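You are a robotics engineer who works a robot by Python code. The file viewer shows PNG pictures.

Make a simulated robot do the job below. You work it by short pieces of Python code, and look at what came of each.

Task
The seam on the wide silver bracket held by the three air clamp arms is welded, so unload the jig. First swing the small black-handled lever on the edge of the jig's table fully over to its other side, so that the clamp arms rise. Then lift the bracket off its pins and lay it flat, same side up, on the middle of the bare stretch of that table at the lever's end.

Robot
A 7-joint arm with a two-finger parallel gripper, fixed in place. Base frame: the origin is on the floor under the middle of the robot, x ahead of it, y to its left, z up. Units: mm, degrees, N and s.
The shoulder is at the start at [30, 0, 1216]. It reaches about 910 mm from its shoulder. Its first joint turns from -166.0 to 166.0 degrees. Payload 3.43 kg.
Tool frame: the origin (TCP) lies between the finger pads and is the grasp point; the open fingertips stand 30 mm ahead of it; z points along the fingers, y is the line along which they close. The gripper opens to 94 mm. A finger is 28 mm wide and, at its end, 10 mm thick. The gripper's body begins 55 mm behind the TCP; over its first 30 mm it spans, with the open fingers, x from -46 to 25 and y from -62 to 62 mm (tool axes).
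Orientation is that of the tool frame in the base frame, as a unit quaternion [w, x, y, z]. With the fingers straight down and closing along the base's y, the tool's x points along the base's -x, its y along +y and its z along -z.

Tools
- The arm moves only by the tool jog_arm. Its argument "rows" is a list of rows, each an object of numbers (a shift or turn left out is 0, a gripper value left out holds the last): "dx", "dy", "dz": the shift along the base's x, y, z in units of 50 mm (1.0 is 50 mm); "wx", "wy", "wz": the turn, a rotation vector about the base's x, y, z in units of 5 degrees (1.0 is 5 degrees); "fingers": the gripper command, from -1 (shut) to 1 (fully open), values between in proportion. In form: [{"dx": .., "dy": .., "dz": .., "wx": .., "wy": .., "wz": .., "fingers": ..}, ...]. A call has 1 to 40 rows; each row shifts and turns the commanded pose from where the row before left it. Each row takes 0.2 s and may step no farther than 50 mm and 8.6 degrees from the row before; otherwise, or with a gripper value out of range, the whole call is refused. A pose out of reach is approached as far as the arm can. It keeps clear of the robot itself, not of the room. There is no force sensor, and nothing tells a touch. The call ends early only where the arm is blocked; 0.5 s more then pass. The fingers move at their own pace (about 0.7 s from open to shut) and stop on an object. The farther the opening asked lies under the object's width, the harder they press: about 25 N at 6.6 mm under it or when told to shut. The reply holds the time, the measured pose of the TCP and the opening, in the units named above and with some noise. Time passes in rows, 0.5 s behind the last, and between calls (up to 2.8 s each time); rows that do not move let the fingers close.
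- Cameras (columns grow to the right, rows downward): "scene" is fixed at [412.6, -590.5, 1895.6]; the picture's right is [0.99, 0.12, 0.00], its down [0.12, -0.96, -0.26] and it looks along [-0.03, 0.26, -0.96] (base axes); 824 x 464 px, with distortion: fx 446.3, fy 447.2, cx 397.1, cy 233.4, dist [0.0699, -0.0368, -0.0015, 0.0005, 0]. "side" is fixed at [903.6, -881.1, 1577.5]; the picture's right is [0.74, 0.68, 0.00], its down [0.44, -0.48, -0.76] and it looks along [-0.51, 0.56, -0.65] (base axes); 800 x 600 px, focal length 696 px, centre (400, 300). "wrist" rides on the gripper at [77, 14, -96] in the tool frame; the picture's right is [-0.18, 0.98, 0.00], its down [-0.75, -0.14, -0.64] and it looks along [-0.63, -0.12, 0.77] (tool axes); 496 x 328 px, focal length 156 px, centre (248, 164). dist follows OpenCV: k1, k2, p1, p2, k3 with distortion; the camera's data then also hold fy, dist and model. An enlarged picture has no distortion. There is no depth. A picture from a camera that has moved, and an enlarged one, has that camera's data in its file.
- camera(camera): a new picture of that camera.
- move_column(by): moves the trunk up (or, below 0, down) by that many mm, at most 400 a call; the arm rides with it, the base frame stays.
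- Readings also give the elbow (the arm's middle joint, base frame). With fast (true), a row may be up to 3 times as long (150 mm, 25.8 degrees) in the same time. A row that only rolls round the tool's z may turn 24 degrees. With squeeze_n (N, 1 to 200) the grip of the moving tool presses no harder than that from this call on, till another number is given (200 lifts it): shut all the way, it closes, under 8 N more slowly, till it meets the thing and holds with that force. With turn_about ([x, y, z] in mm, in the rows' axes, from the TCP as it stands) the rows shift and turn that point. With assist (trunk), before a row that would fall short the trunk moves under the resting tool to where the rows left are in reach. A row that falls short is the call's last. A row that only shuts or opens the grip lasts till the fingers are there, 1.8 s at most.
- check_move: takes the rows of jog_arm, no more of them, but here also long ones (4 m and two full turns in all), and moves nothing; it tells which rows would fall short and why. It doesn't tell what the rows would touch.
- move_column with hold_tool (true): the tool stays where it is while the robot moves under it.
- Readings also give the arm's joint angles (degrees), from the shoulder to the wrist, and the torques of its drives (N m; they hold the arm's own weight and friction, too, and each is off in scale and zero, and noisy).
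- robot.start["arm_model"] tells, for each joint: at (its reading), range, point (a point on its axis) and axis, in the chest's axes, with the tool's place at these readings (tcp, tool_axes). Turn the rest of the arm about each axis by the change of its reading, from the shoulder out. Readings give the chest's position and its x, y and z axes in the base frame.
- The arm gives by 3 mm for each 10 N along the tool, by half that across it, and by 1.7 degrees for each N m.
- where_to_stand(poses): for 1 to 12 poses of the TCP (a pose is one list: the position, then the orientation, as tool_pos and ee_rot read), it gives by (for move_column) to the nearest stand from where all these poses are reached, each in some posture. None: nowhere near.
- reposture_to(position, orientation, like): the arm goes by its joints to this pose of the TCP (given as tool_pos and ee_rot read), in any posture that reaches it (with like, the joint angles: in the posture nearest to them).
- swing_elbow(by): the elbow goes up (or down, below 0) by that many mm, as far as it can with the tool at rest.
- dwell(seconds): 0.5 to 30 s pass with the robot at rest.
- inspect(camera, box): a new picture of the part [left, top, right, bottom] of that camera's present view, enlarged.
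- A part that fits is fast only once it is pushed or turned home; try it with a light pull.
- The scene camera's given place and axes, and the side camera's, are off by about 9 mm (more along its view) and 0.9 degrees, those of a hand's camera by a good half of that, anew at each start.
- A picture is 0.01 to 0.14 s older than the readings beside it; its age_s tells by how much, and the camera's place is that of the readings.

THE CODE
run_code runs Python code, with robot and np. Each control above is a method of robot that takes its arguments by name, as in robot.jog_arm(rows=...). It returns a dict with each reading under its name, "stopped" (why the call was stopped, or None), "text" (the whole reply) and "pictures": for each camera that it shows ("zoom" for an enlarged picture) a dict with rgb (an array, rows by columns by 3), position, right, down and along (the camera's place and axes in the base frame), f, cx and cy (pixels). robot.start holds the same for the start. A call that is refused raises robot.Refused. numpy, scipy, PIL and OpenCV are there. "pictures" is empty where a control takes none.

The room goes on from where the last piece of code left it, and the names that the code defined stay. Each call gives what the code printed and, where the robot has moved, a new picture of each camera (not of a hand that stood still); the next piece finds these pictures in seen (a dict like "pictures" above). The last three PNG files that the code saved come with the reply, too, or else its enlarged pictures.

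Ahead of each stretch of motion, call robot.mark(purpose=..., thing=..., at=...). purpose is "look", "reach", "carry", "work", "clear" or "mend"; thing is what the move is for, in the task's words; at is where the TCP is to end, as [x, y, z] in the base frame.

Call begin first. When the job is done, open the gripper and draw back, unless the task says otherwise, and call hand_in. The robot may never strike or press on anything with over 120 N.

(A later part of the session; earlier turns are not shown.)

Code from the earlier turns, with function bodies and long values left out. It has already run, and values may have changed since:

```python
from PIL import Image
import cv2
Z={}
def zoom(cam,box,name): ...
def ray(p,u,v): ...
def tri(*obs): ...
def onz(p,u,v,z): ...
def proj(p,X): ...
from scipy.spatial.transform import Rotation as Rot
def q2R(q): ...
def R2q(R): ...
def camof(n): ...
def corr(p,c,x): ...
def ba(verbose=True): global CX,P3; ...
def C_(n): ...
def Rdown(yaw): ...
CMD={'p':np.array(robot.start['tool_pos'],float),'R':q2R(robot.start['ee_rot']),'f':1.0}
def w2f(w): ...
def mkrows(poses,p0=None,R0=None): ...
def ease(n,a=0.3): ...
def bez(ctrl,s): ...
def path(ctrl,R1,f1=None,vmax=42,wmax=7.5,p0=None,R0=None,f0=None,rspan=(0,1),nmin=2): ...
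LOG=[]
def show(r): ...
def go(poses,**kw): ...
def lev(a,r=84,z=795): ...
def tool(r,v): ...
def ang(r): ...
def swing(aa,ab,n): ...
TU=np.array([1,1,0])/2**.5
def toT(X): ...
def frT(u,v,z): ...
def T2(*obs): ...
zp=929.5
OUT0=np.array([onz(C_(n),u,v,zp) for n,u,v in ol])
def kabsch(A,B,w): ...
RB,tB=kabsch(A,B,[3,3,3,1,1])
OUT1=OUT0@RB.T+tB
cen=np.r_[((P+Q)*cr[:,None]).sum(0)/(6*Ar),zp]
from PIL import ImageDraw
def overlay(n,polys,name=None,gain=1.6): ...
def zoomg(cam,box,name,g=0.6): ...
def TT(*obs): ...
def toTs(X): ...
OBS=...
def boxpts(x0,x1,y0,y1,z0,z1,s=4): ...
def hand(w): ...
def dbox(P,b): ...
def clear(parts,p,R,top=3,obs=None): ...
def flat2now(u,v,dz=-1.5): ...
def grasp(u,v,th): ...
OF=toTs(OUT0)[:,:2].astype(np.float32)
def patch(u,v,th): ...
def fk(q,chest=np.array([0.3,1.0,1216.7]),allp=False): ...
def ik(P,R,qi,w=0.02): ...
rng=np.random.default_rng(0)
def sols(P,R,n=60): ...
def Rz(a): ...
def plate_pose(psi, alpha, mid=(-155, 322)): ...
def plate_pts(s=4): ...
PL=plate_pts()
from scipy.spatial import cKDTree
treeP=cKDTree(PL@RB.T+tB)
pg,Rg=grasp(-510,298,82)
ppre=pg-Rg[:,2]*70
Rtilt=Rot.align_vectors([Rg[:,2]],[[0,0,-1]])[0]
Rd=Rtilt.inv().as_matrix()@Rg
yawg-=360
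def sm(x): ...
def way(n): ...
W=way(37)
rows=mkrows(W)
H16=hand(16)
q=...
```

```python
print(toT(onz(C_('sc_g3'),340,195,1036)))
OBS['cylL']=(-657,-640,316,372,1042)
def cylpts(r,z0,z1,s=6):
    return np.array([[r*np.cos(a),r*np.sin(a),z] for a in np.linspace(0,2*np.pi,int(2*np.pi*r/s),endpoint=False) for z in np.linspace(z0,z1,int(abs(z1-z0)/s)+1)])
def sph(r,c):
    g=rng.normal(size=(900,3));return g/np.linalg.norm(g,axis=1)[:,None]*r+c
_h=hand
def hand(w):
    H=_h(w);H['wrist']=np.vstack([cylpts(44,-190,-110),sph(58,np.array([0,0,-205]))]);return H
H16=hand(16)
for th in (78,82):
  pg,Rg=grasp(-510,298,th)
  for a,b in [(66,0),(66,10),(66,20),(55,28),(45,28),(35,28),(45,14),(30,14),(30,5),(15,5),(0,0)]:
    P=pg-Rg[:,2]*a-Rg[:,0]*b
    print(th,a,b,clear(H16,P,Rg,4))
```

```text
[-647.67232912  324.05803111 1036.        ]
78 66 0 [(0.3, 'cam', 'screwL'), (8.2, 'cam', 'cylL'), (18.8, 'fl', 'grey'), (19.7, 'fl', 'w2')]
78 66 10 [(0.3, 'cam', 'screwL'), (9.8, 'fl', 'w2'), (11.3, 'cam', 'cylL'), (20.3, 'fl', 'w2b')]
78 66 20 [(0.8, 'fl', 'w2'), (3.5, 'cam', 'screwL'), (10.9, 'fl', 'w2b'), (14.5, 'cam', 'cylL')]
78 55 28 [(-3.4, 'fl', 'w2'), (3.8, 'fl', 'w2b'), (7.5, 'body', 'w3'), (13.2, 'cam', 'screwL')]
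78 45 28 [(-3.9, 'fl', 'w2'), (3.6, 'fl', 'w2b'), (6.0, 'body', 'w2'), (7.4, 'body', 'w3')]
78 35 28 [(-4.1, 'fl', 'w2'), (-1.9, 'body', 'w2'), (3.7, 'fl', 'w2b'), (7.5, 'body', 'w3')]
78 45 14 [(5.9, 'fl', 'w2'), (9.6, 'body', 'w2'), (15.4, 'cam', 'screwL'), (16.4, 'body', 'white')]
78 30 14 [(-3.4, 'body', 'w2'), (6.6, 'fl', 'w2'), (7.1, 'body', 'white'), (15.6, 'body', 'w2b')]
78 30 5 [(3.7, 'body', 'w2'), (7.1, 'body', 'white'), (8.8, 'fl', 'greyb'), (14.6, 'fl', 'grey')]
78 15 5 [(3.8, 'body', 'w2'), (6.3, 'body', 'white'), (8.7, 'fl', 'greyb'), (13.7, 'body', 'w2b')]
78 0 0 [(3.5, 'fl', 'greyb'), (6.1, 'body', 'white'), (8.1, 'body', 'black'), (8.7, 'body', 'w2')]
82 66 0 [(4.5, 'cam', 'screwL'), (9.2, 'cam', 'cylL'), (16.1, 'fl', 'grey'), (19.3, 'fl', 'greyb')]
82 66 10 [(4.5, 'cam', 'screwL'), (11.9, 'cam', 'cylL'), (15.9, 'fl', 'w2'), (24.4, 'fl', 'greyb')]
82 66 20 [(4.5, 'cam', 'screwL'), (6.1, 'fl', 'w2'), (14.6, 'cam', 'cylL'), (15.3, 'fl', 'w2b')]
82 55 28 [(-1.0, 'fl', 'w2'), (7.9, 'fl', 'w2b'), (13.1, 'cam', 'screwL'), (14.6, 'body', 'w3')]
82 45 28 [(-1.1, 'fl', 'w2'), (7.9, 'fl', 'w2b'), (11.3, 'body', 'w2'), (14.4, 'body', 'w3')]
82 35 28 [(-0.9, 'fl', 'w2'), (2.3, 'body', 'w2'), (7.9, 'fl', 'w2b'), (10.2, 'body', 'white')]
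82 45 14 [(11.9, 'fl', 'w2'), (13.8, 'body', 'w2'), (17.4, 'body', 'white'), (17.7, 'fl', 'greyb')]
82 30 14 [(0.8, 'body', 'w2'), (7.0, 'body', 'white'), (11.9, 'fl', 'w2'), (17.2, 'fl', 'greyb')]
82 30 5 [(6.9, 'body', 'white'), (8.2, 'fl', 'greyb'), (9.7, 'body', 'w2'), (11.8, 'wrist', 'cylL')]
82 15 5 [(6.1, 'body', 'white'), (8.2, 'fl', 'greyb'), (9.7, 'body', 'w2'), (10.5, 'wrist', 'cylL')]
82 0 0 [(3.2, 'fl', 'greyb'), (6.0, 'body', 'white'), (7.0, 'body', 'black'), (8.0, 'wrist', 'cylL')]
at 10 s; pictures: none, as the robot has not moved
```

```python
CA=np.array([[-0.18,0.98,0],[-0.75,-0.14,-0.64],[-0.63,-0.12,0.77]])
def hand(w):
    H=_h(w);H['wrist']=np.vstack([cylpts(44,-190,-110),sph(58,np.array([0,0,-205]))])
    H['cam']=np.vstack([boxpts(-14,14,-14,14,-27,1,3)@CA+[77,14,-96],boxpts(35,78,0,20,-135,-108,4)]);return H
H16=hand(16)
pg,Rg=grasp(-510,298,82);pent=pg-Rg[:,2]*59;phov=pent+[0,0,28]
def way(n):
    ctrl=[lev(14.6,z=850),lev(14.6,z=1050),np.array([480,-250,1130.]),frT(-400,200,1100),frT(-460,268,1050),phov]
    ss=np.linspace(0,1,401);pts=np.array([bez(ctrl,s) for s in ss]);L=np.r_[0,np.cumsum(np.linalg.norm(np.diff(pts,axis=0),axis=1))]
    R0=Rdown(14.6)
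    out=[(lev(14.6,z=797),R0,w2f(46)),(lev(14.6,z=797),R0,None),(lev(14.6,z=797),R0,None),(lev(14.6,z=803),R0,None),(lev(14.6,z=820),R0,None)]
    nr=n-2
    er=np.r_[ease(nr,0.04),np.ones(2)]
    t=np.linspace(0,1,401);v=np.minimum(1,(1-t)/0.25+0.2);s=np.r_[0,np.cumsum((v[1:]+v[:-1])/2)];s/=s[-1]
    ep=np.interp(np.arange(0,n)/(n-1),t,s)
    for e,k in zip(ep,er):
        P=np.array([np.interp(e*L[-1],L,pts[:,i]) for i in range(3)])
        R=Rot.from_rotvec(Rtilt.as_rotvec()*sm((k-0.15)/0.85)).as_matrix()@Rdown(14.6+(yawg-14.6)*k)
        out.append((P,R,w2f(46+(16-46)*sm((e-0.2)/0.4))))
    return out
W=way(35)
rows=mkrows(W)
print(len(rows),max(np.linalg.norm([r['dx'],r['dy'],r['dz']])*50 for r in rows),max(np.linalg.norm([r['wx'],r['wy'],r['wz']])*5 for r in rows))
print(np.degrees(Rot.from_matrix(W[-1][1]@Rg.T).magnitude()))
for i,(P,R,f) in enumerate(W+[(pent+[0,0,14],Rg,None),(pent,Rg,None)]+[(pg-Rg[:,2]*d,Rg,None) for d in (45,30,15,0)]):
    dp=min(treeP.query(v@R.T+P)[0].min() for v in H16.values())
    if i>29 or i in (4,5,6): print(i,toT(P).round(0),clear(H16,P,R,3),round(dp,1))
print(robot.check_move(rows=rows)['text'])
```

```text
40 30.0 8.330678878512632
1.910895266341763e-14
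4 [103. 191. 820.] [(385.2, 'body', 'cuRb'), (389.0, 'cam', 'cuR'), (392.0, 'cam', 'cuRb')] 416.4
5 [103. 191. 850.] [(389.7, 'body', 'cuRb'), (391.9, 'body', 'cuR'), (393.3, 'hous', 'cuR')] 428.5
6 [101. 191. 874.] [(385.4, 'hous', 'cuR'), (390.0, 'body', 'cuR'), (393.8, 'body', 'cuRb')] 431.0
30 [-385.  244. 1063.] [(132.9, 'cam', 'armR'), (133.0, 'fl', 'cuR'), (134.0, 'body', 'w2')] 140.4
31 [-408.  251. 1055.] [(108.7, 'cam', 'armM'), (115.3, 'fl', 'w2'), (116.7, 'body', 'w2')] 121.6
32 [-429.  258. 1045.] [(86.6, 'cam', 'armM'), (94.0, 'fl', 'w2'), (101.8, 'body', 'w2')] 102.6
33 [-448.  266. 1034.] [(71.3, 'cam', 'armM'), (74.4, 'fl', 'w2'), (85.2, 'fl', 'w2b')] 83.6
34 [-462.  274. 1022.] [(58.3, 'fl', 'w2'), (64.9, 'cam', 'armM'), (70.5, 'fl', 'w2b')] 65.9
35 [-473.  282. 1010.] [(46.0, 'fl', 'w2'), (52.4, 'cam', 'screwL'), (59.1, 'fl', 'w2b')] 50.6
36 [-481.  288.  999.] [(28.2, 'cam', 'screwL'), (37.6, 'fl', 'w2'), (43.4, 'cam', 'cylL')] 38.3
37 [-487.  293.  989.] [(15.4, 'cam', 'screwL'), (29.5, 'cam', 'cylL'), (32.8, 'fl', 'w2')] 29.2
38 [-491.  296.  982.] [(11.4, 'cam', 'screwL'), (23.9, 'cam', 'cylL'), (31.5, 'fl', 'w2')] 23.2
39 [-494.  299.  977.] [(8.9, 'cam', 'screwL'), (20.2, 'cam', 'cylL'), (27.4, 'wrist', 'screwL')] 19.8
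40 [-494.  299.  963.] [(8.9, 'cam', 'screwL'), (18.6, 'fl', 'grey'), (19.9, 'cam', 'cylL')] 9.9
41 [-494.  299.  949.] [(8.9, 'cam', 'screwL'), (13.3, 'fl', 'greyb'), (13.5, 'fl', 'grey')] 8.1
42 [-484.  301.  939.] [(4.4, 'fl', 'greyb'), (10.2, 'fl', 'grey'), (12.0, 'wrist', 'cylL')] 8.0
43 [-474.  304.  928.] [(3.2, 'fl', 'greyb'), (6.9, 'body', 'white'), (7.2, 'wrist', 'cylL')] 8.0
44 [-464.  307.  917.] [(3.2, 'fl', 'greyb'), (6.1, 'body', 'white'), (6.3, 'wrist', 'cylL')] 8.0
45 [-454.  310.  906.] [(3.2, 'fl', 'greyb'), (6.0, 'body', 'white'), (7.0, 'body', 'black')] 8.0
every row is in reach
at 10 s; pictures: scene, wrist, side
```

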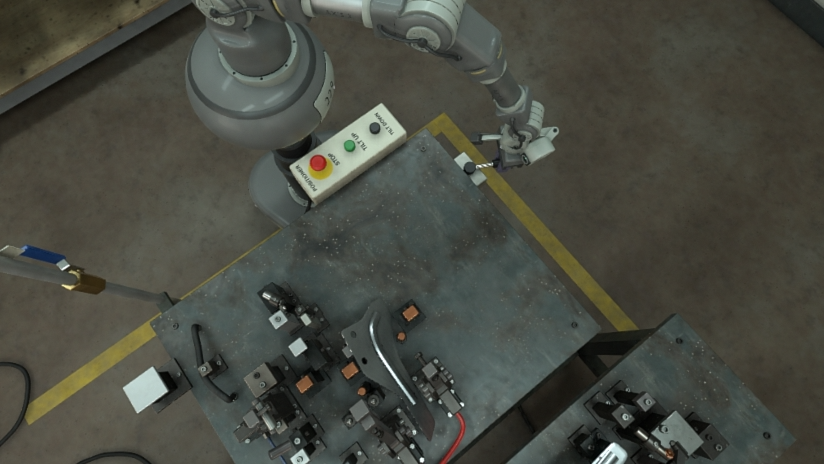

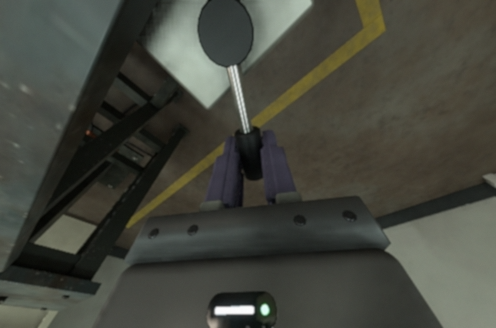

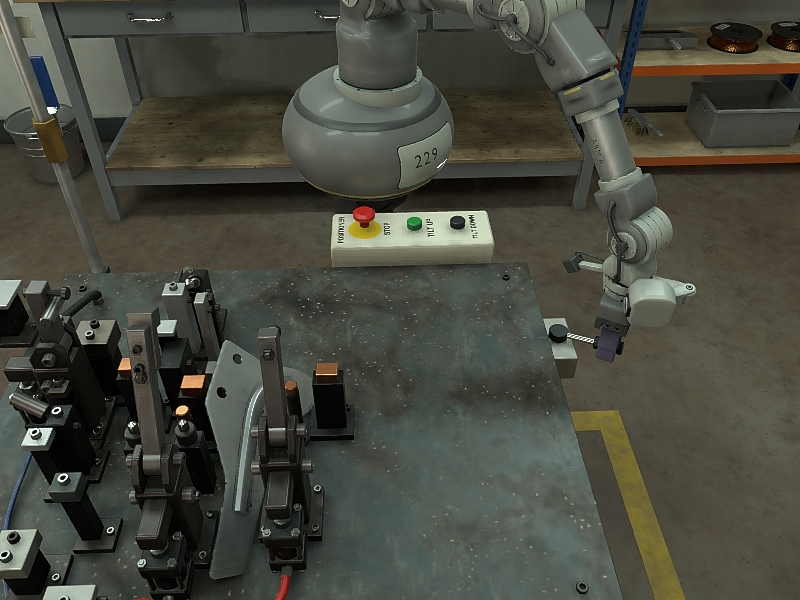

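```python
robot.mark(purpose='clear',thing='black-handled lever',at=W[5][0].round(1).tolist())
r=go(W[:6],squeeze_n=200)
if not r['stopped'] and r['width']>40:
    robot.mark(purpose='reach',thing='wide silver bracket',at=pg.round(1).tolist())
    W2=W[6:36]+[(W[36][0],Rg,W[36][2])]
    r=go(W2)
    zoomg('side',[60,200,330,420],'sd_a1')
    zoomg('scene',[215,270,395,380],'sc_a1')
    zoomg('wrist',[100,0,400,200],'wr_a1')
```

```text
t 11.8 stopped None pos [610.7, -71.6, 850.8] cmd [611.4 -71.  850. ] roterr [-0.24  0.09 -0.06] w 45.7
 q [7.7, 70.2, 1.2, 73.3, -2.3, 36.5, -15.8] tau [-1.23, -26.85, -0.5, -3.73, -0.04, -0.01, -0.03] elbow [382.6, -45.6, 1303.7] chest [0.3, 1.0, 1216.7]
Traceback (most recent call last):
  File "code34", line 7, in <module>
    r=go(W2)
  File "code10", line 41, in go
    rows=mkrows(poses);r=robot.jog_arm(rows=rows,**kw)
                         ~~~~~~~~~~~~~^^^^^^^^^^^^^^^^
Refused: row 31 steps farther than a row can; nothing moved
at 12 s; pictures: scene, wrist, side
```

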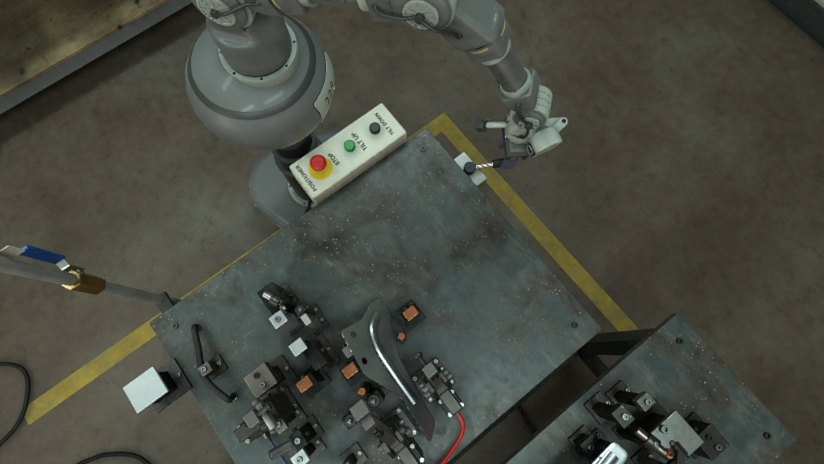

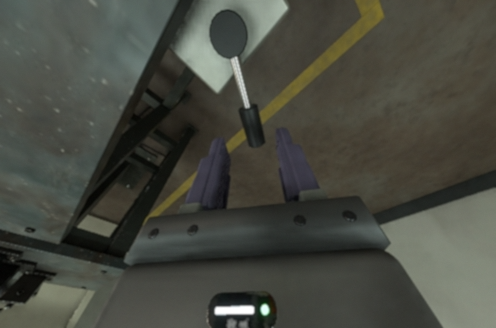

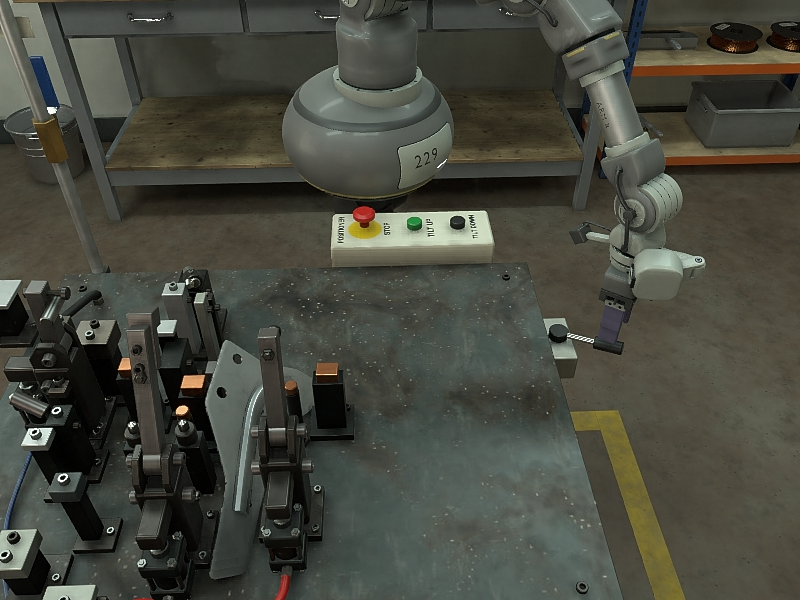

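```python
W2=W[6:36]+[((W[35][0]+2*W[36][0])/3,W[36][1],W[36][2]),(W[36][0],Rg,W[36][2])]
rows=mkrows(W2);print(max(np.linalg.norm([r['wx'],r['wy'],r['wz']])*5 for r in rows))
robot.mark(purpose='reach',thing='wide silver bracket',at=pg.round(1).tolist())
r=go(W2)
zoomg('side',[60,200,330,420],'sd_a1')
zoomg('scene',[215,270,395,380],'sc_a1')
zoomg('wrist',[100,0,400,200],'wr_a1')
```

```text
8.330678878512632
t 18.7 stopped None pos [267.0, -553.8, 1000.8] cmd [ 267.1 -552.6  998.8] roterr [ 0.18 -0.25 -0.04] w 17.2
 q [66.6, 69.5, -27.3, 61.9, 66.4, 86.3, 132.4] tau [-0.92, -26.95, -3.37, -4.75, 0.56, 0.63, 0.11] elbow [152.8, -329.0, 1309.4] chest [0.1, 0.7, 1216.7]
at 19 s; pictures: scene, wrist, side, sd_a1.png, sc_a1.png, wr_a1.png
```

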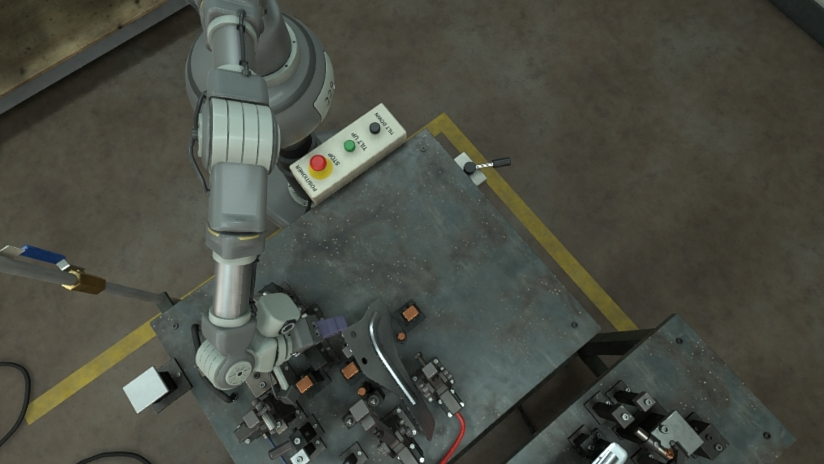

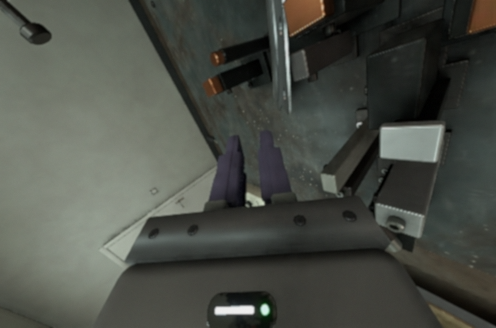

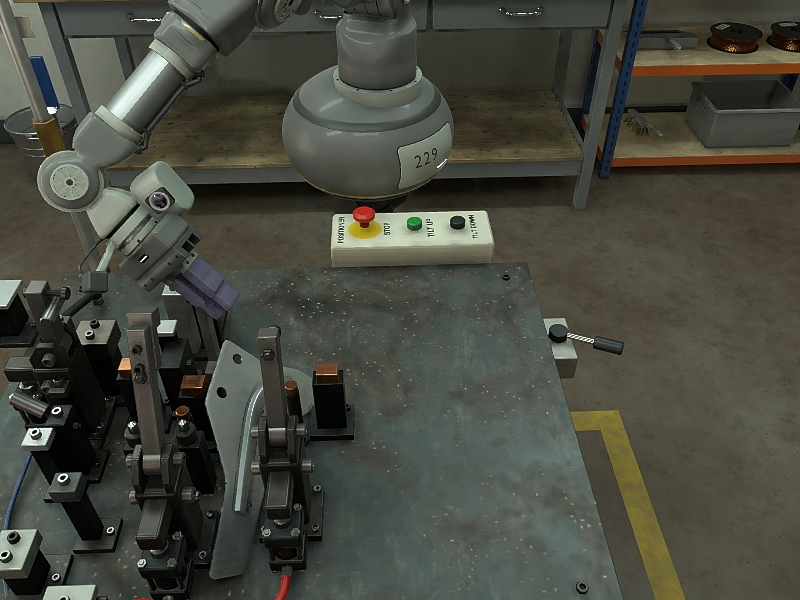

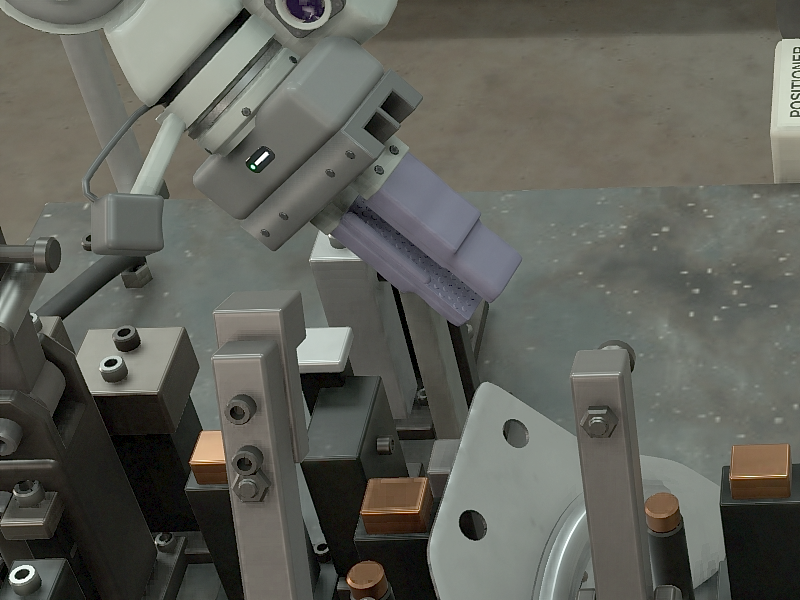

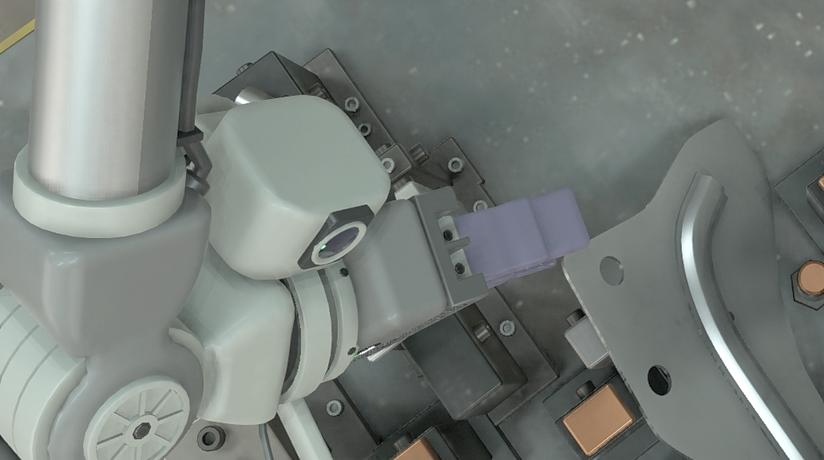

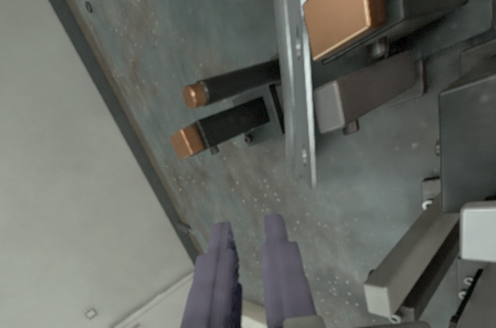

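```python
ra=LOG[-1];h=ra['width']/2
zoomg('side',[140,230,270,370],'sd_a2');zoomg('scene',[285,295,375,360],'sc_a2');zoomg('wrist',[210,20,350,160],'wr_a2')
def boxlines(r,x0,x1,y0,y1,z0,z1):
    f=lambda *v:tool(r,v)
    return [[f(x0,y0,z),f(x1,y0,z),f(x1,y1,z),f(x0,y1,z)] for z in (z0,z1)]+[[f(x,y,z0),f(x,y,z1)] for x in (x0,x1) for y in (y0,y1)]
def ov(n,polys,sc=1,g=0.6):
    a=(255*(np.asarray(Z[n]['rgb'])/255.)**g).astype(np.uint8);im=Image.fromarray(a).resize((a.shape[1]*sc,a.shape[0]*sc),Image.BICUBIC);d=ImageDraw.Draw(im);c=C_(n)
    for Pn,col in polys:
        q=[tuple((proj(c,x)+0.0)*sc) for x in Pn];d.line(q+[q[0]],fill=col,width=1)
    im.save(n+'.png')
def fingers(r):
    h=r['width']/2
    return [(l,'yellow') for l in boxlines(r,-14,14,h,h+10,10,30)+boxlines(r,-14,14,-h-10,-h,10,30)]
pol=fingers(ra)+[(OUT1,'red')]
ov('sd_a2',pol);ov('sc_a2',pol);ov('wr_a2',pol,2)
```

```text
at 19 s; pictures: sd_a2.png, sc_a2.png, wr_a2.png
```

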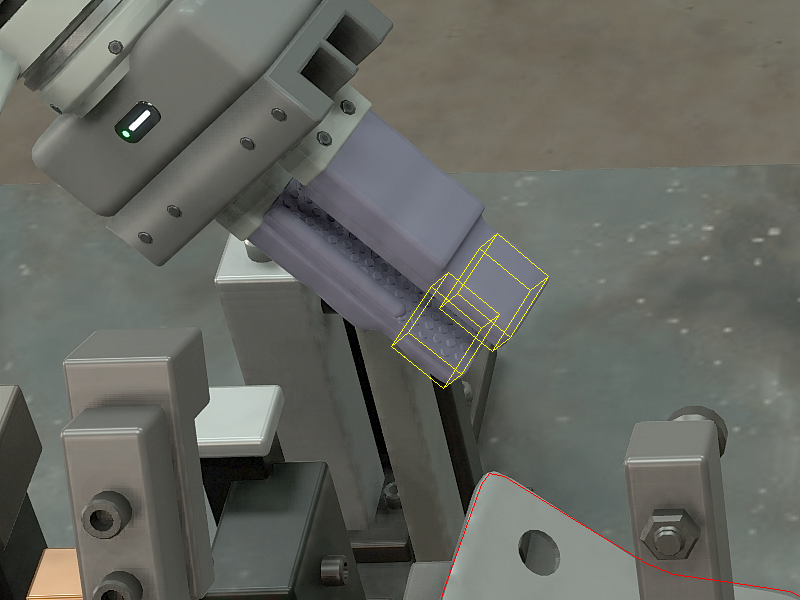

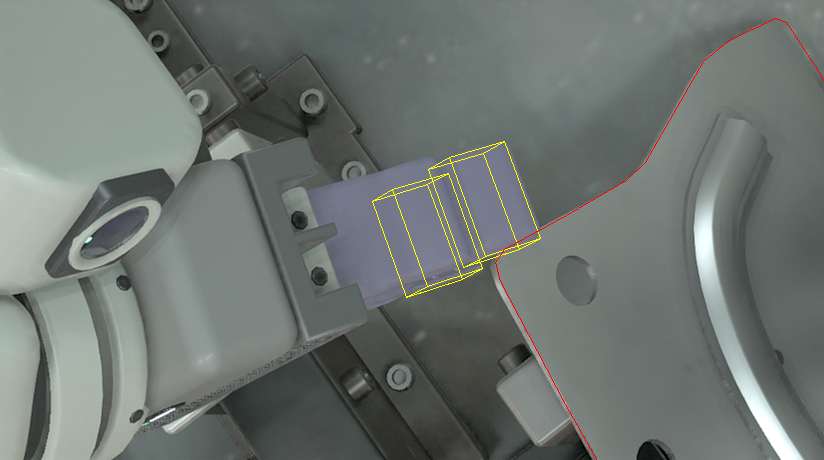

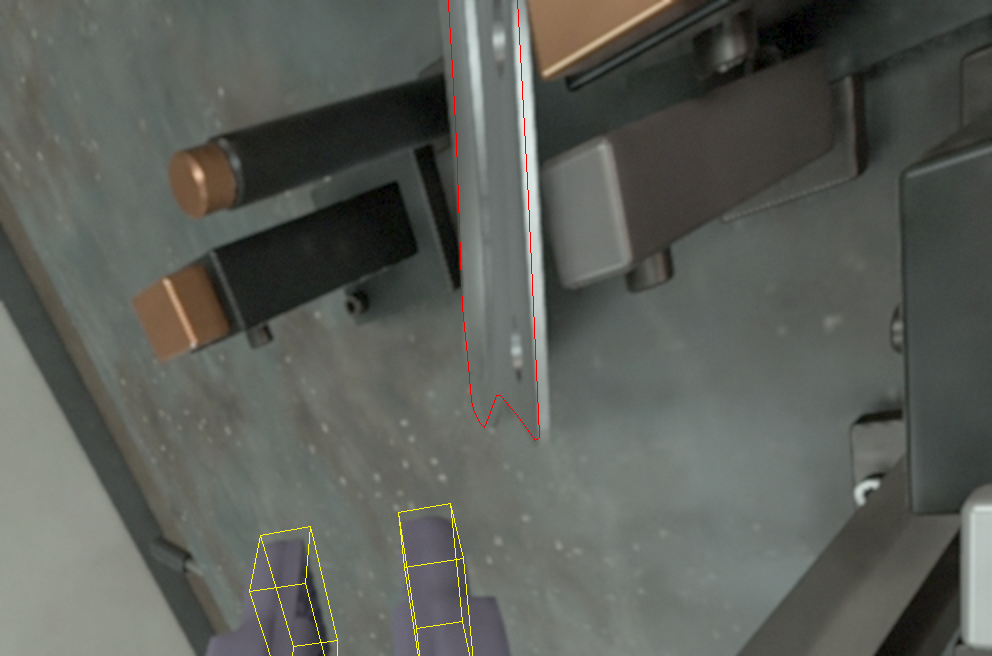

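```python
for nm,obs in [('bolt tip',(('sc_a2',510,352),('wr_a2',652/2,286/2))),('bolt base',(('sc_a2',520,370),('wr_a2',646/2,255/2))),('grey a',(('sc_a2',495,388),('wr_a2',633/2,268/2))),('grey b',(('sc_a2',537,447),('wr_a2',610/2,134/2))),('corner',(('sc_a2',495,268),('wr_a2',545/2,440/2),('sd_a2',490,474)))]:
    X,Tt,e=T2(*obs);print(nm,Tt,e,'in grasp tool frame',(Rg.T@(X-pg)).round(1))
print('grey a in wrist pred',proj(C_('wr_a2'),frT(-492.4,329.2,917))*2,proj(C_('wr_a2'),frT(-472,329.2,917))*2)
print('COM in tool',Rg.T@(RB@cen+tB-pg))
```

```text
bolt tip [-485.4  321.5  897.6] [0.5, 0.5] in grasp tool frame [ 20.   25.7 -13. ]
bolt base [-485.9  327.8  898.8] [0.4, 0.4] in grasp tool frame [ 26.2  24.  -13. ]
grey a [-493.1  328.7  916.8] [0.6, 0.6] in grasp tool frame [ 28.8  16.1 -30.6]
grey b [-493.2  350.2  916.5] [0.0, 0.0] in grasp tool frame [ 49.6  12.2 -26.4]
corner [-472.   301.7  927.4] [1.2, 0.9, 0.7] in grasp tool frame [ -2.8  -0.6 -28.8]
grey a in wrist pred [627.54247073 262.79297697] [539.30472776 291.1266335 ]
COM in tool [80.69202607 -1.5        63.340913  ]
at 19 s; pictures: none, as the robot has not moved
```

```python
comp=np.array([0,0.8,-1.3])
pg2=pg+Rg[:,0]*3.5
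pe=pg2-Rg[:,2]*59+comp
seq=[W[37][0]+Rg[:,0]*1,W[38][0]+Rg[:,0]*2,pe+[0,0,22],pe+[0,0,11],pe+[0,0,3],pe+Rg[:,2]*2,pe+Rg[:,2]*11,pe+Rg[:,2]*24,pe+Rg[:,2]*38,pe+Rg[:,2]*50,pe+Rg[:,2]*57,pe+Rg[:,2]*59]
H14=hand(14)
for P in seq: print(toT(P).round(0),clear(H14,P-comp,Rg,2),round(min(treeP.query(v@Rg.T+P-comp)[0].min() for v in H14.values()),1))
robot.mark(purpose='reach',thing='wide silver bracket',at=pg2.round(1).tolist())
r=go([(P,Rg,w2f(13.5)) for P in seq])
print('err in tool',(Rg.T@(np.array(r['tool_pos'])-pg2)).round(1))
zoomg('side',[140,260,300,420],'sd_a3');zoomg('scene',[285,295,395,375],'sc_a3');zoomg('wrist',[170,60,350,220],'wr_a3')
pol=fingers(r)+[(OUT1,'red')]
ov('sd_a3',pol);ov('sc_a3',pol);ov('wr_a3',pol,2)
```

```text
[-487.  294.  989.] [(14.7, 'cam', 'screwL'), (28.9, 'cam', 'cylL')] 31.0
[-492.  298.  982.] [(10.3, 'cam', 'screwL'), (23.1, 'cam', 'cylL')] 24.9
[-494.  302.  969.] [(8.6, 'cam', 'screwL'), (18.9, 'cam', 'cylL')] 15.5
[-494.  302.  958.] [(8.6, 'cam', 'screwL'), (14.4, 'fl', 'grey')] 7.7
[-494.  302.  950.] [(8.6, 'cam', 'screwL'), (11.0, 'fl', 'grey')] 5.3
[-493.  302.  946.] [(9.6, 'fl', 'grey'), (10.0, 'cam', 'screwL')] 7.1
[-487.  304.  939.] [(4.4, 'fl', 'greyb'), (7.2, 'fl', 'grey')] 7.0
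[-478.  306.  930.] [(-0.1, 'fl', 'greyb'), (6.0, 'fl', 'grey')] 7.0
[-468.  309.  920.] [(0.3, 'fl', 'greyb'), (3.2, 'wrist', 'cylL')] 7.0
[-460.  311.  912.] [(0.1, 'fl', 'greyb'), (3.9, 'wrist', 'cylL')] 7.0
[-455.  312.  907.] [(-0.0, 'fl', 'greyb'), (5.6, 'wrist', 'screwL')] 7.0
[-454.  312.  905.] [(0.1, 'fl', 'greyb'), (6.0, 'body', 'white')] 7.0
t 21.6 stopped None pos [303.1, -551.5, 908.0] cmd [ 303.9 -550.6  905.1] roterr [ 0.1  -0.01  0.21] w 13.7
 q [66.4, 81.1, -23.9, 52.4, 68.5, 80.6, 133.6] tau [-1.61, -27.85, -2.39, -4.44, 0.57, 0.67, 0.03] elbow [162.5, -340.5, 1240.4] chest [0.1, 0.6, 1216.7]
err in tool [-0.3 -0.6 -1.6]
at 22 s; pictures: scene, wrist, side, sd_a3.png, sc_a3.png, wr_a3.png
```

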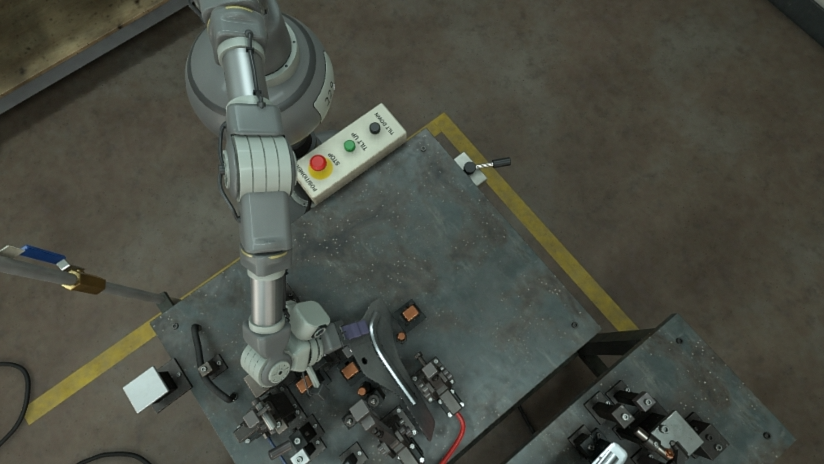

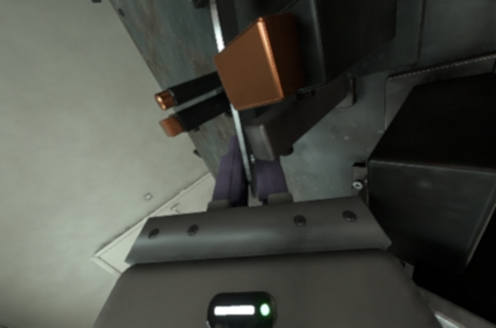

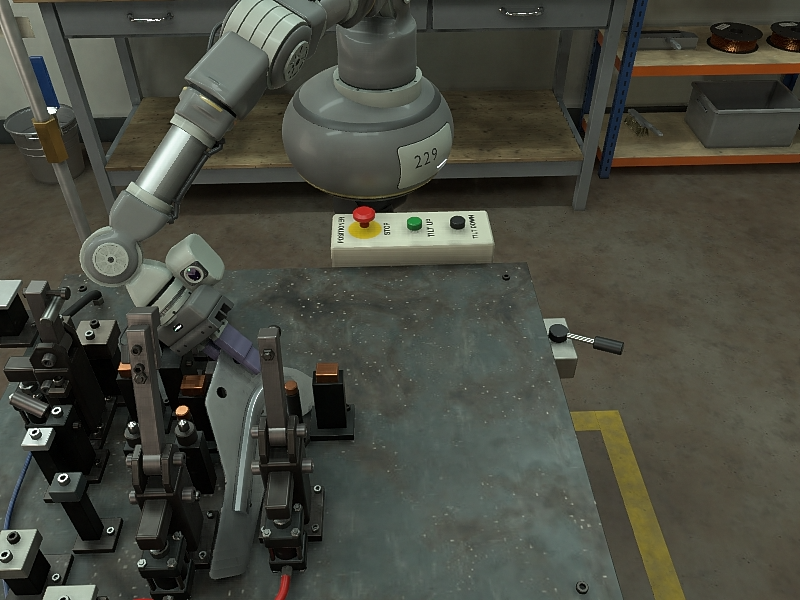

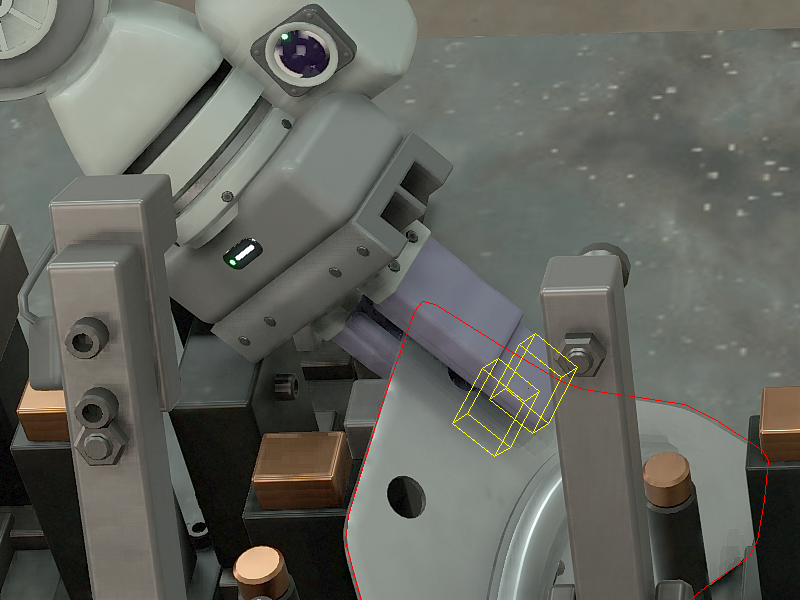

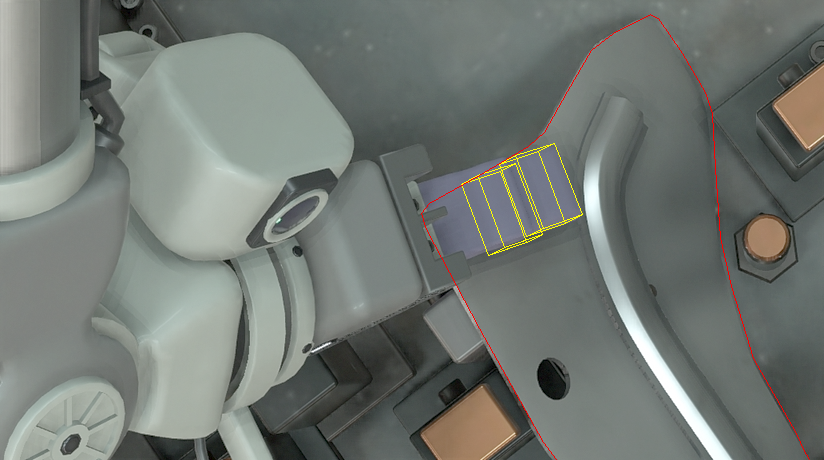

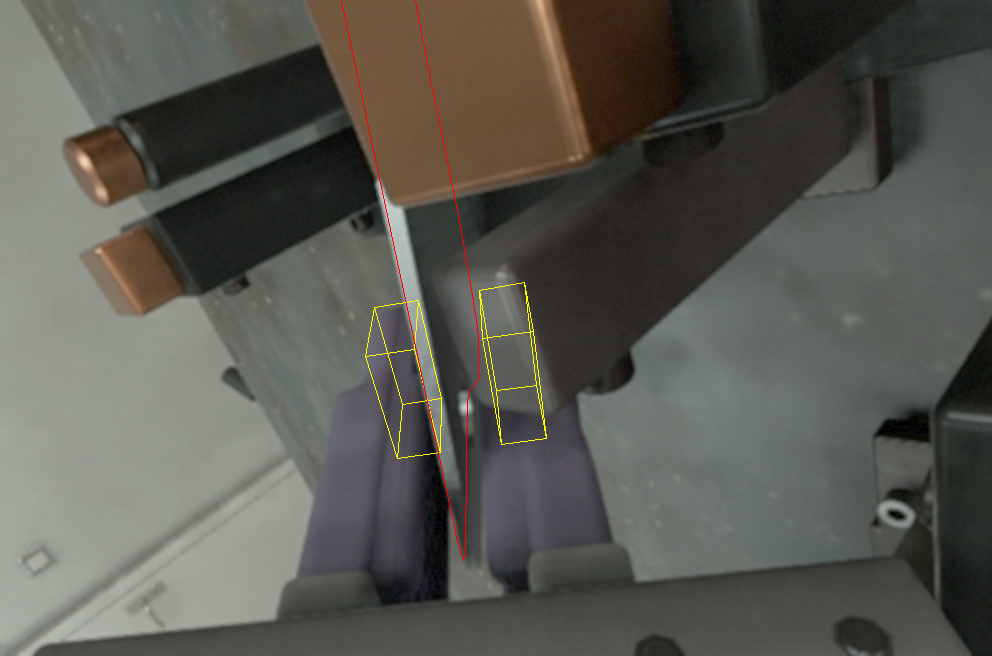

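```python
OBS['clampR']=(-409.5,-348,470,540,990);OBS['clampM']=(-538,-476,490,560,990)
PLn=PL@RB.T+tB
for dz,du in [(0,0),(10,0),(25,0),(60,-3),(100,-5),(150,-5),(200,-5)]:
    print(dz,clear({'p':PLn},np.array([0,0,dz])+TU*du,np.eye(3),4))
p0=CMD['p'].copy()
r=go([(p0,Rg,-1.0)])
tau0=r['joint torques']
robot.mark(purpose='carry',thing='wide silver bracket',at=frT(-160,226,905).round(1).tolist())
r=go([(p0+[0,0,z],Rg,None) for z in (2,6,12,19,25,28)])
zoomg('side',[110,270,390,600],'sd_a4');zoomg('scene',[290,280,480,464],'sc_a4');zoomg('wrist',[150,0,350,220],'wr_a4')
dl=np.array(r['tool_pos'])-np.array(LOG[-2]['tool_pos'])
pol=[(OUT1+dl,'red')]
ov('sd_a4',pol);ov('sc_a4',pol);ov('wr_a4',pol,2)
```

```text
0 [(-0.4, 'p', 'grey'), (3.2, 'p', 'cuMp'), (4.0, 'p', 'cuRb'), (4.2, 'p', 'cuM')]
10 [(4.2, 'p', 'cuM'), (4.8, 'p', 'grey'), (5.2, 'p', 'cuRb'), (6.3, 'p', 'rodR')]
25 [(6.3, 'p', 'rodR'), (7.7, 'p', 'clampR'), (10.4, 'p', 'pinb'), (13.6, 'p', 'cuM')]
60 [(9.0, 'p', 'rodR'), (10.7, 'p', 'clampR'), (11.3, 'p', 'armM'), (12.3, 'p', 'clampM')]
100 [(9.4, 'p', 'armM'), (10.3, 'p', 'clampM'), (11.2, 'p', 'rodR'), (12.6, 'p', 'clampR')]
150 [(9.4, 'p', 'armM'), (10.9, 'p', 'clampM'), (12.6, 'p', 'clampR'), (24.8, 'p', 'armR')]
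200 [(9.4, 'p', 'armM'), (24.8, 'p', 'armR'), (31.7, 'p', 'clampR'), (44.9, 'p', 'clampM')]
t 22.3 stopped None pos [303.3, -551.7, 907.6] cmd [ 303.9 -550.6  905.1] roterr [-0.48  0.3   0.57] w 7.7
 q [66.1, 81.0, -24.1, 52.6, 68.3, 80.1, 133.3] tau [-1.51, -27.96, -3.0, -3.58, 0.78, 0.87, 0.36] elbow [163.4, -341.4, 1239.7] chest [0.2, 0.7, 1216.7]
t 24.8 stopped None pos [304.4, -551.8, 934.8] cmd [ 303.9 -550.6  933.1] roterr [-0.   -0.27 -0.05] w 7.6
 q [64.9, 77.2, -25.7, 56.3, 69.3, 81.8, 133.2] tau [-1.63, -31.09, -2.75, -5.32, 1.14, 1.19, -0.2] elbow [169.5, -334.7, 1259.8] chest [0.2, -0.6, 1213.4]
at 25 s; pictures: scene, wrist, side, sd_a4.png, sc_a4.png, wr_a4.png
```

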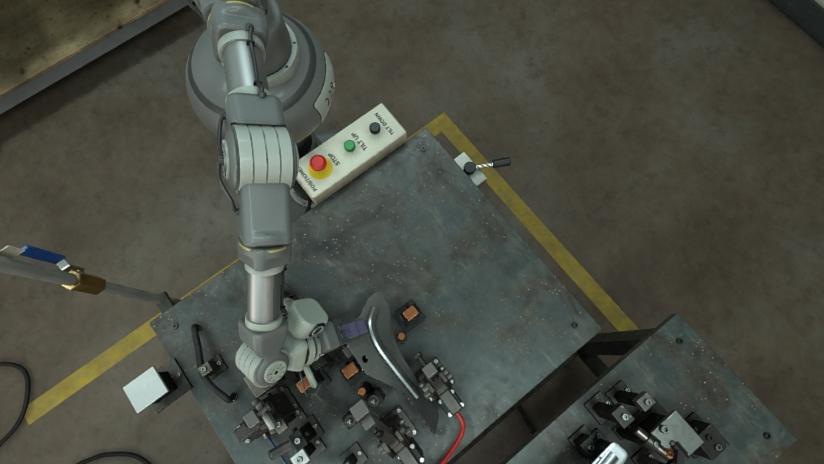

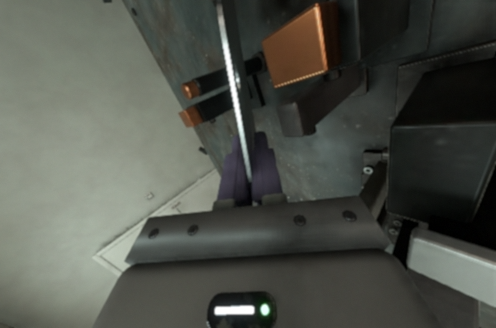

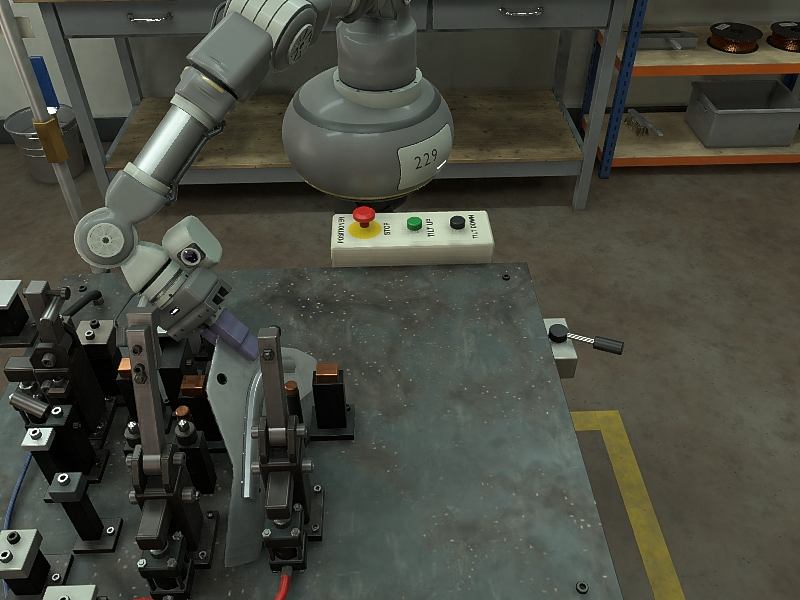

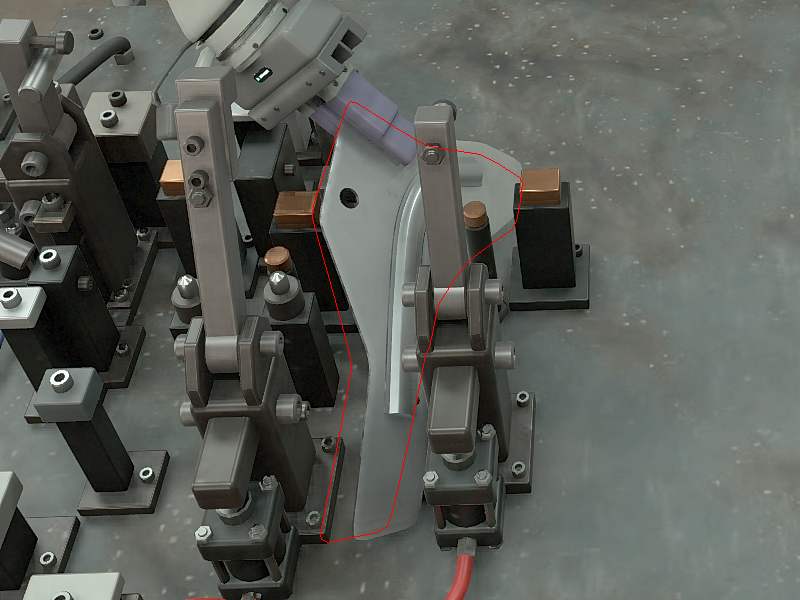

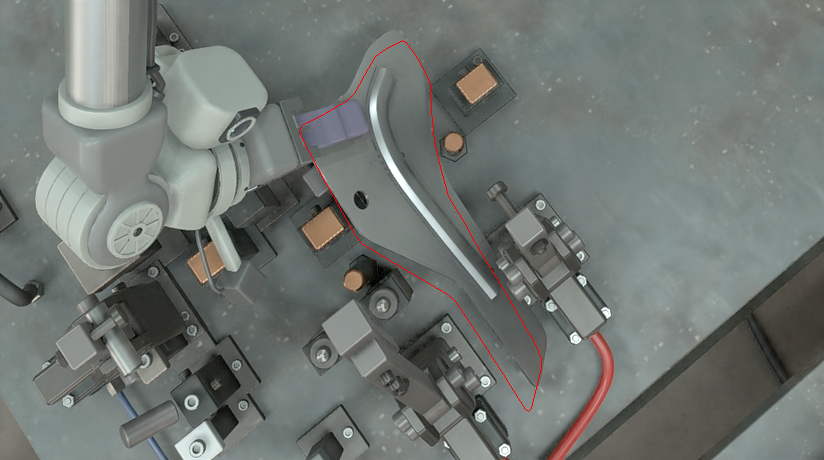

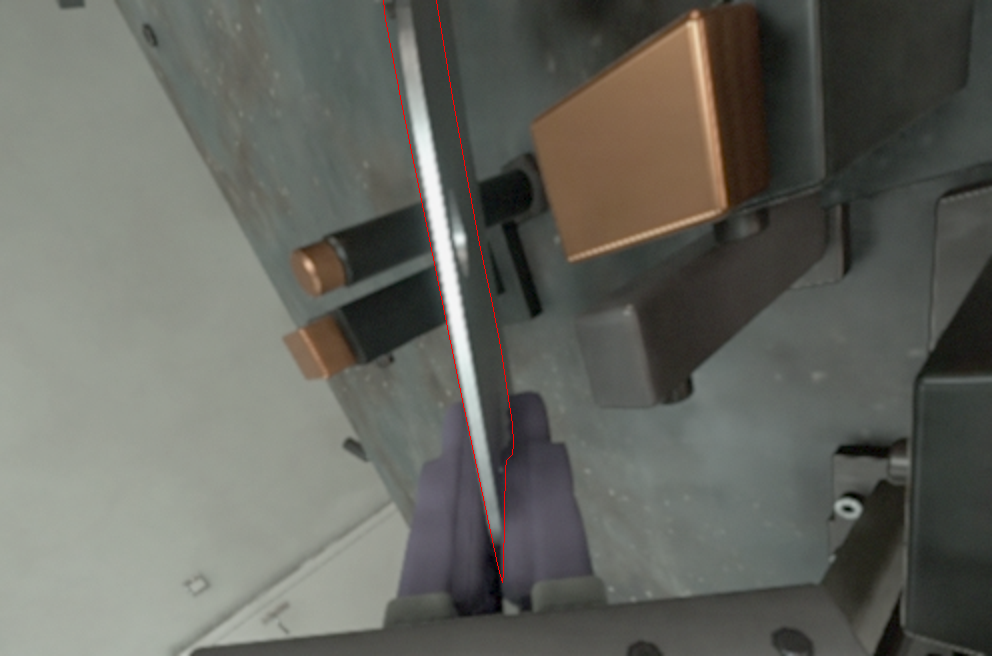

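```python
zoomg('scene',[310,285,450,363],'sc_a5');zoomg('scene',[340,355,480,445],'sc_a6');zoomg('side',[170,440,370,590],'sd_a6')
```

```text
at 25 s; pictures: sc_a5.png, sc_a6.png, sd_a6.png
```

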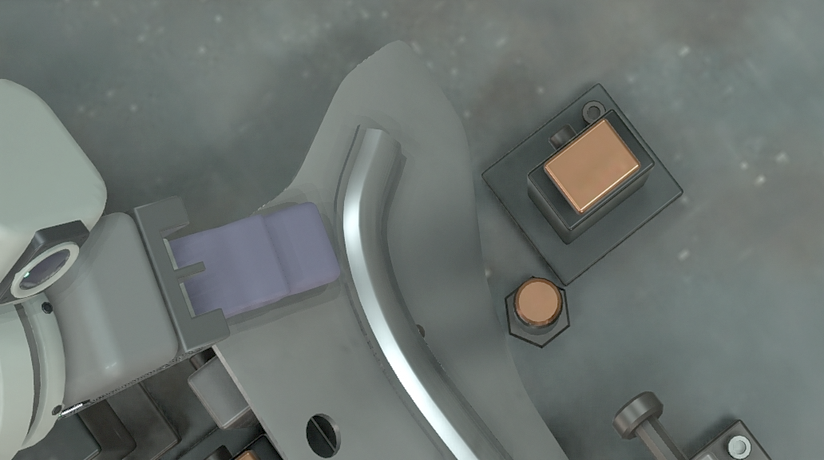

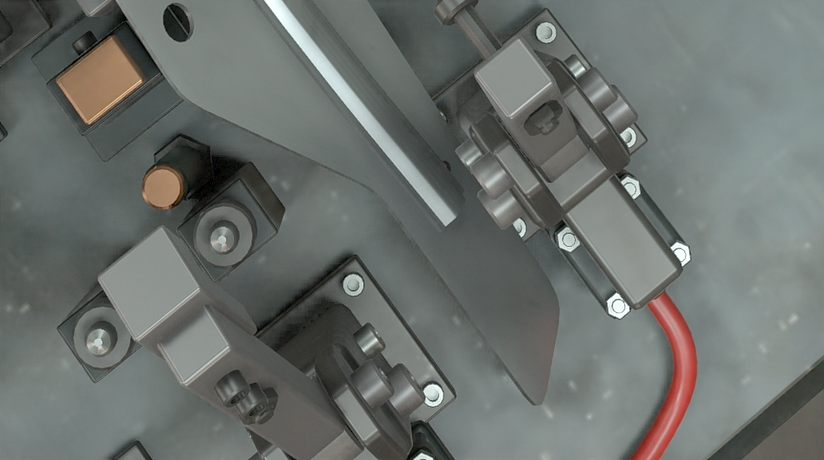

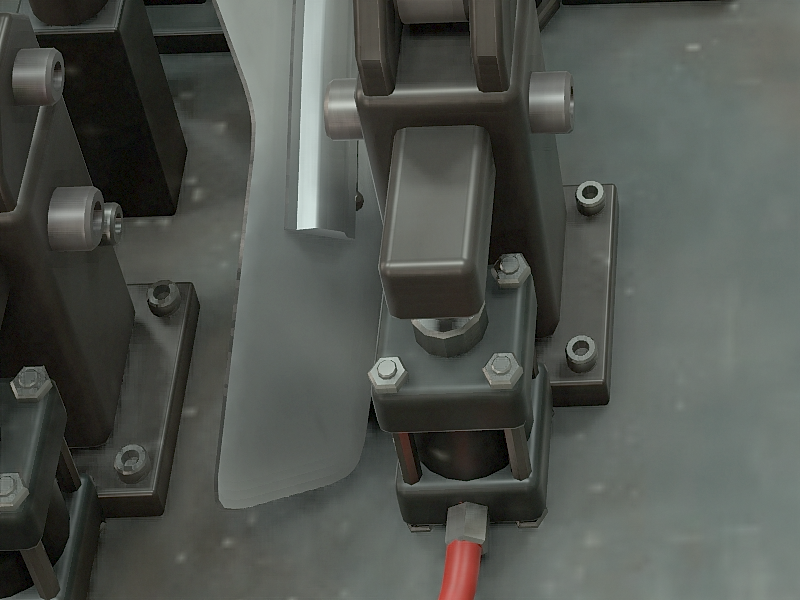

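```python
zoomg('side',[170,300,370,450],'sd_a5')
r=robot.camera(camera='wrist');print(r.get('joint torques'))
```

```text
None
at 25 s; pictures: sd_a5.png
```

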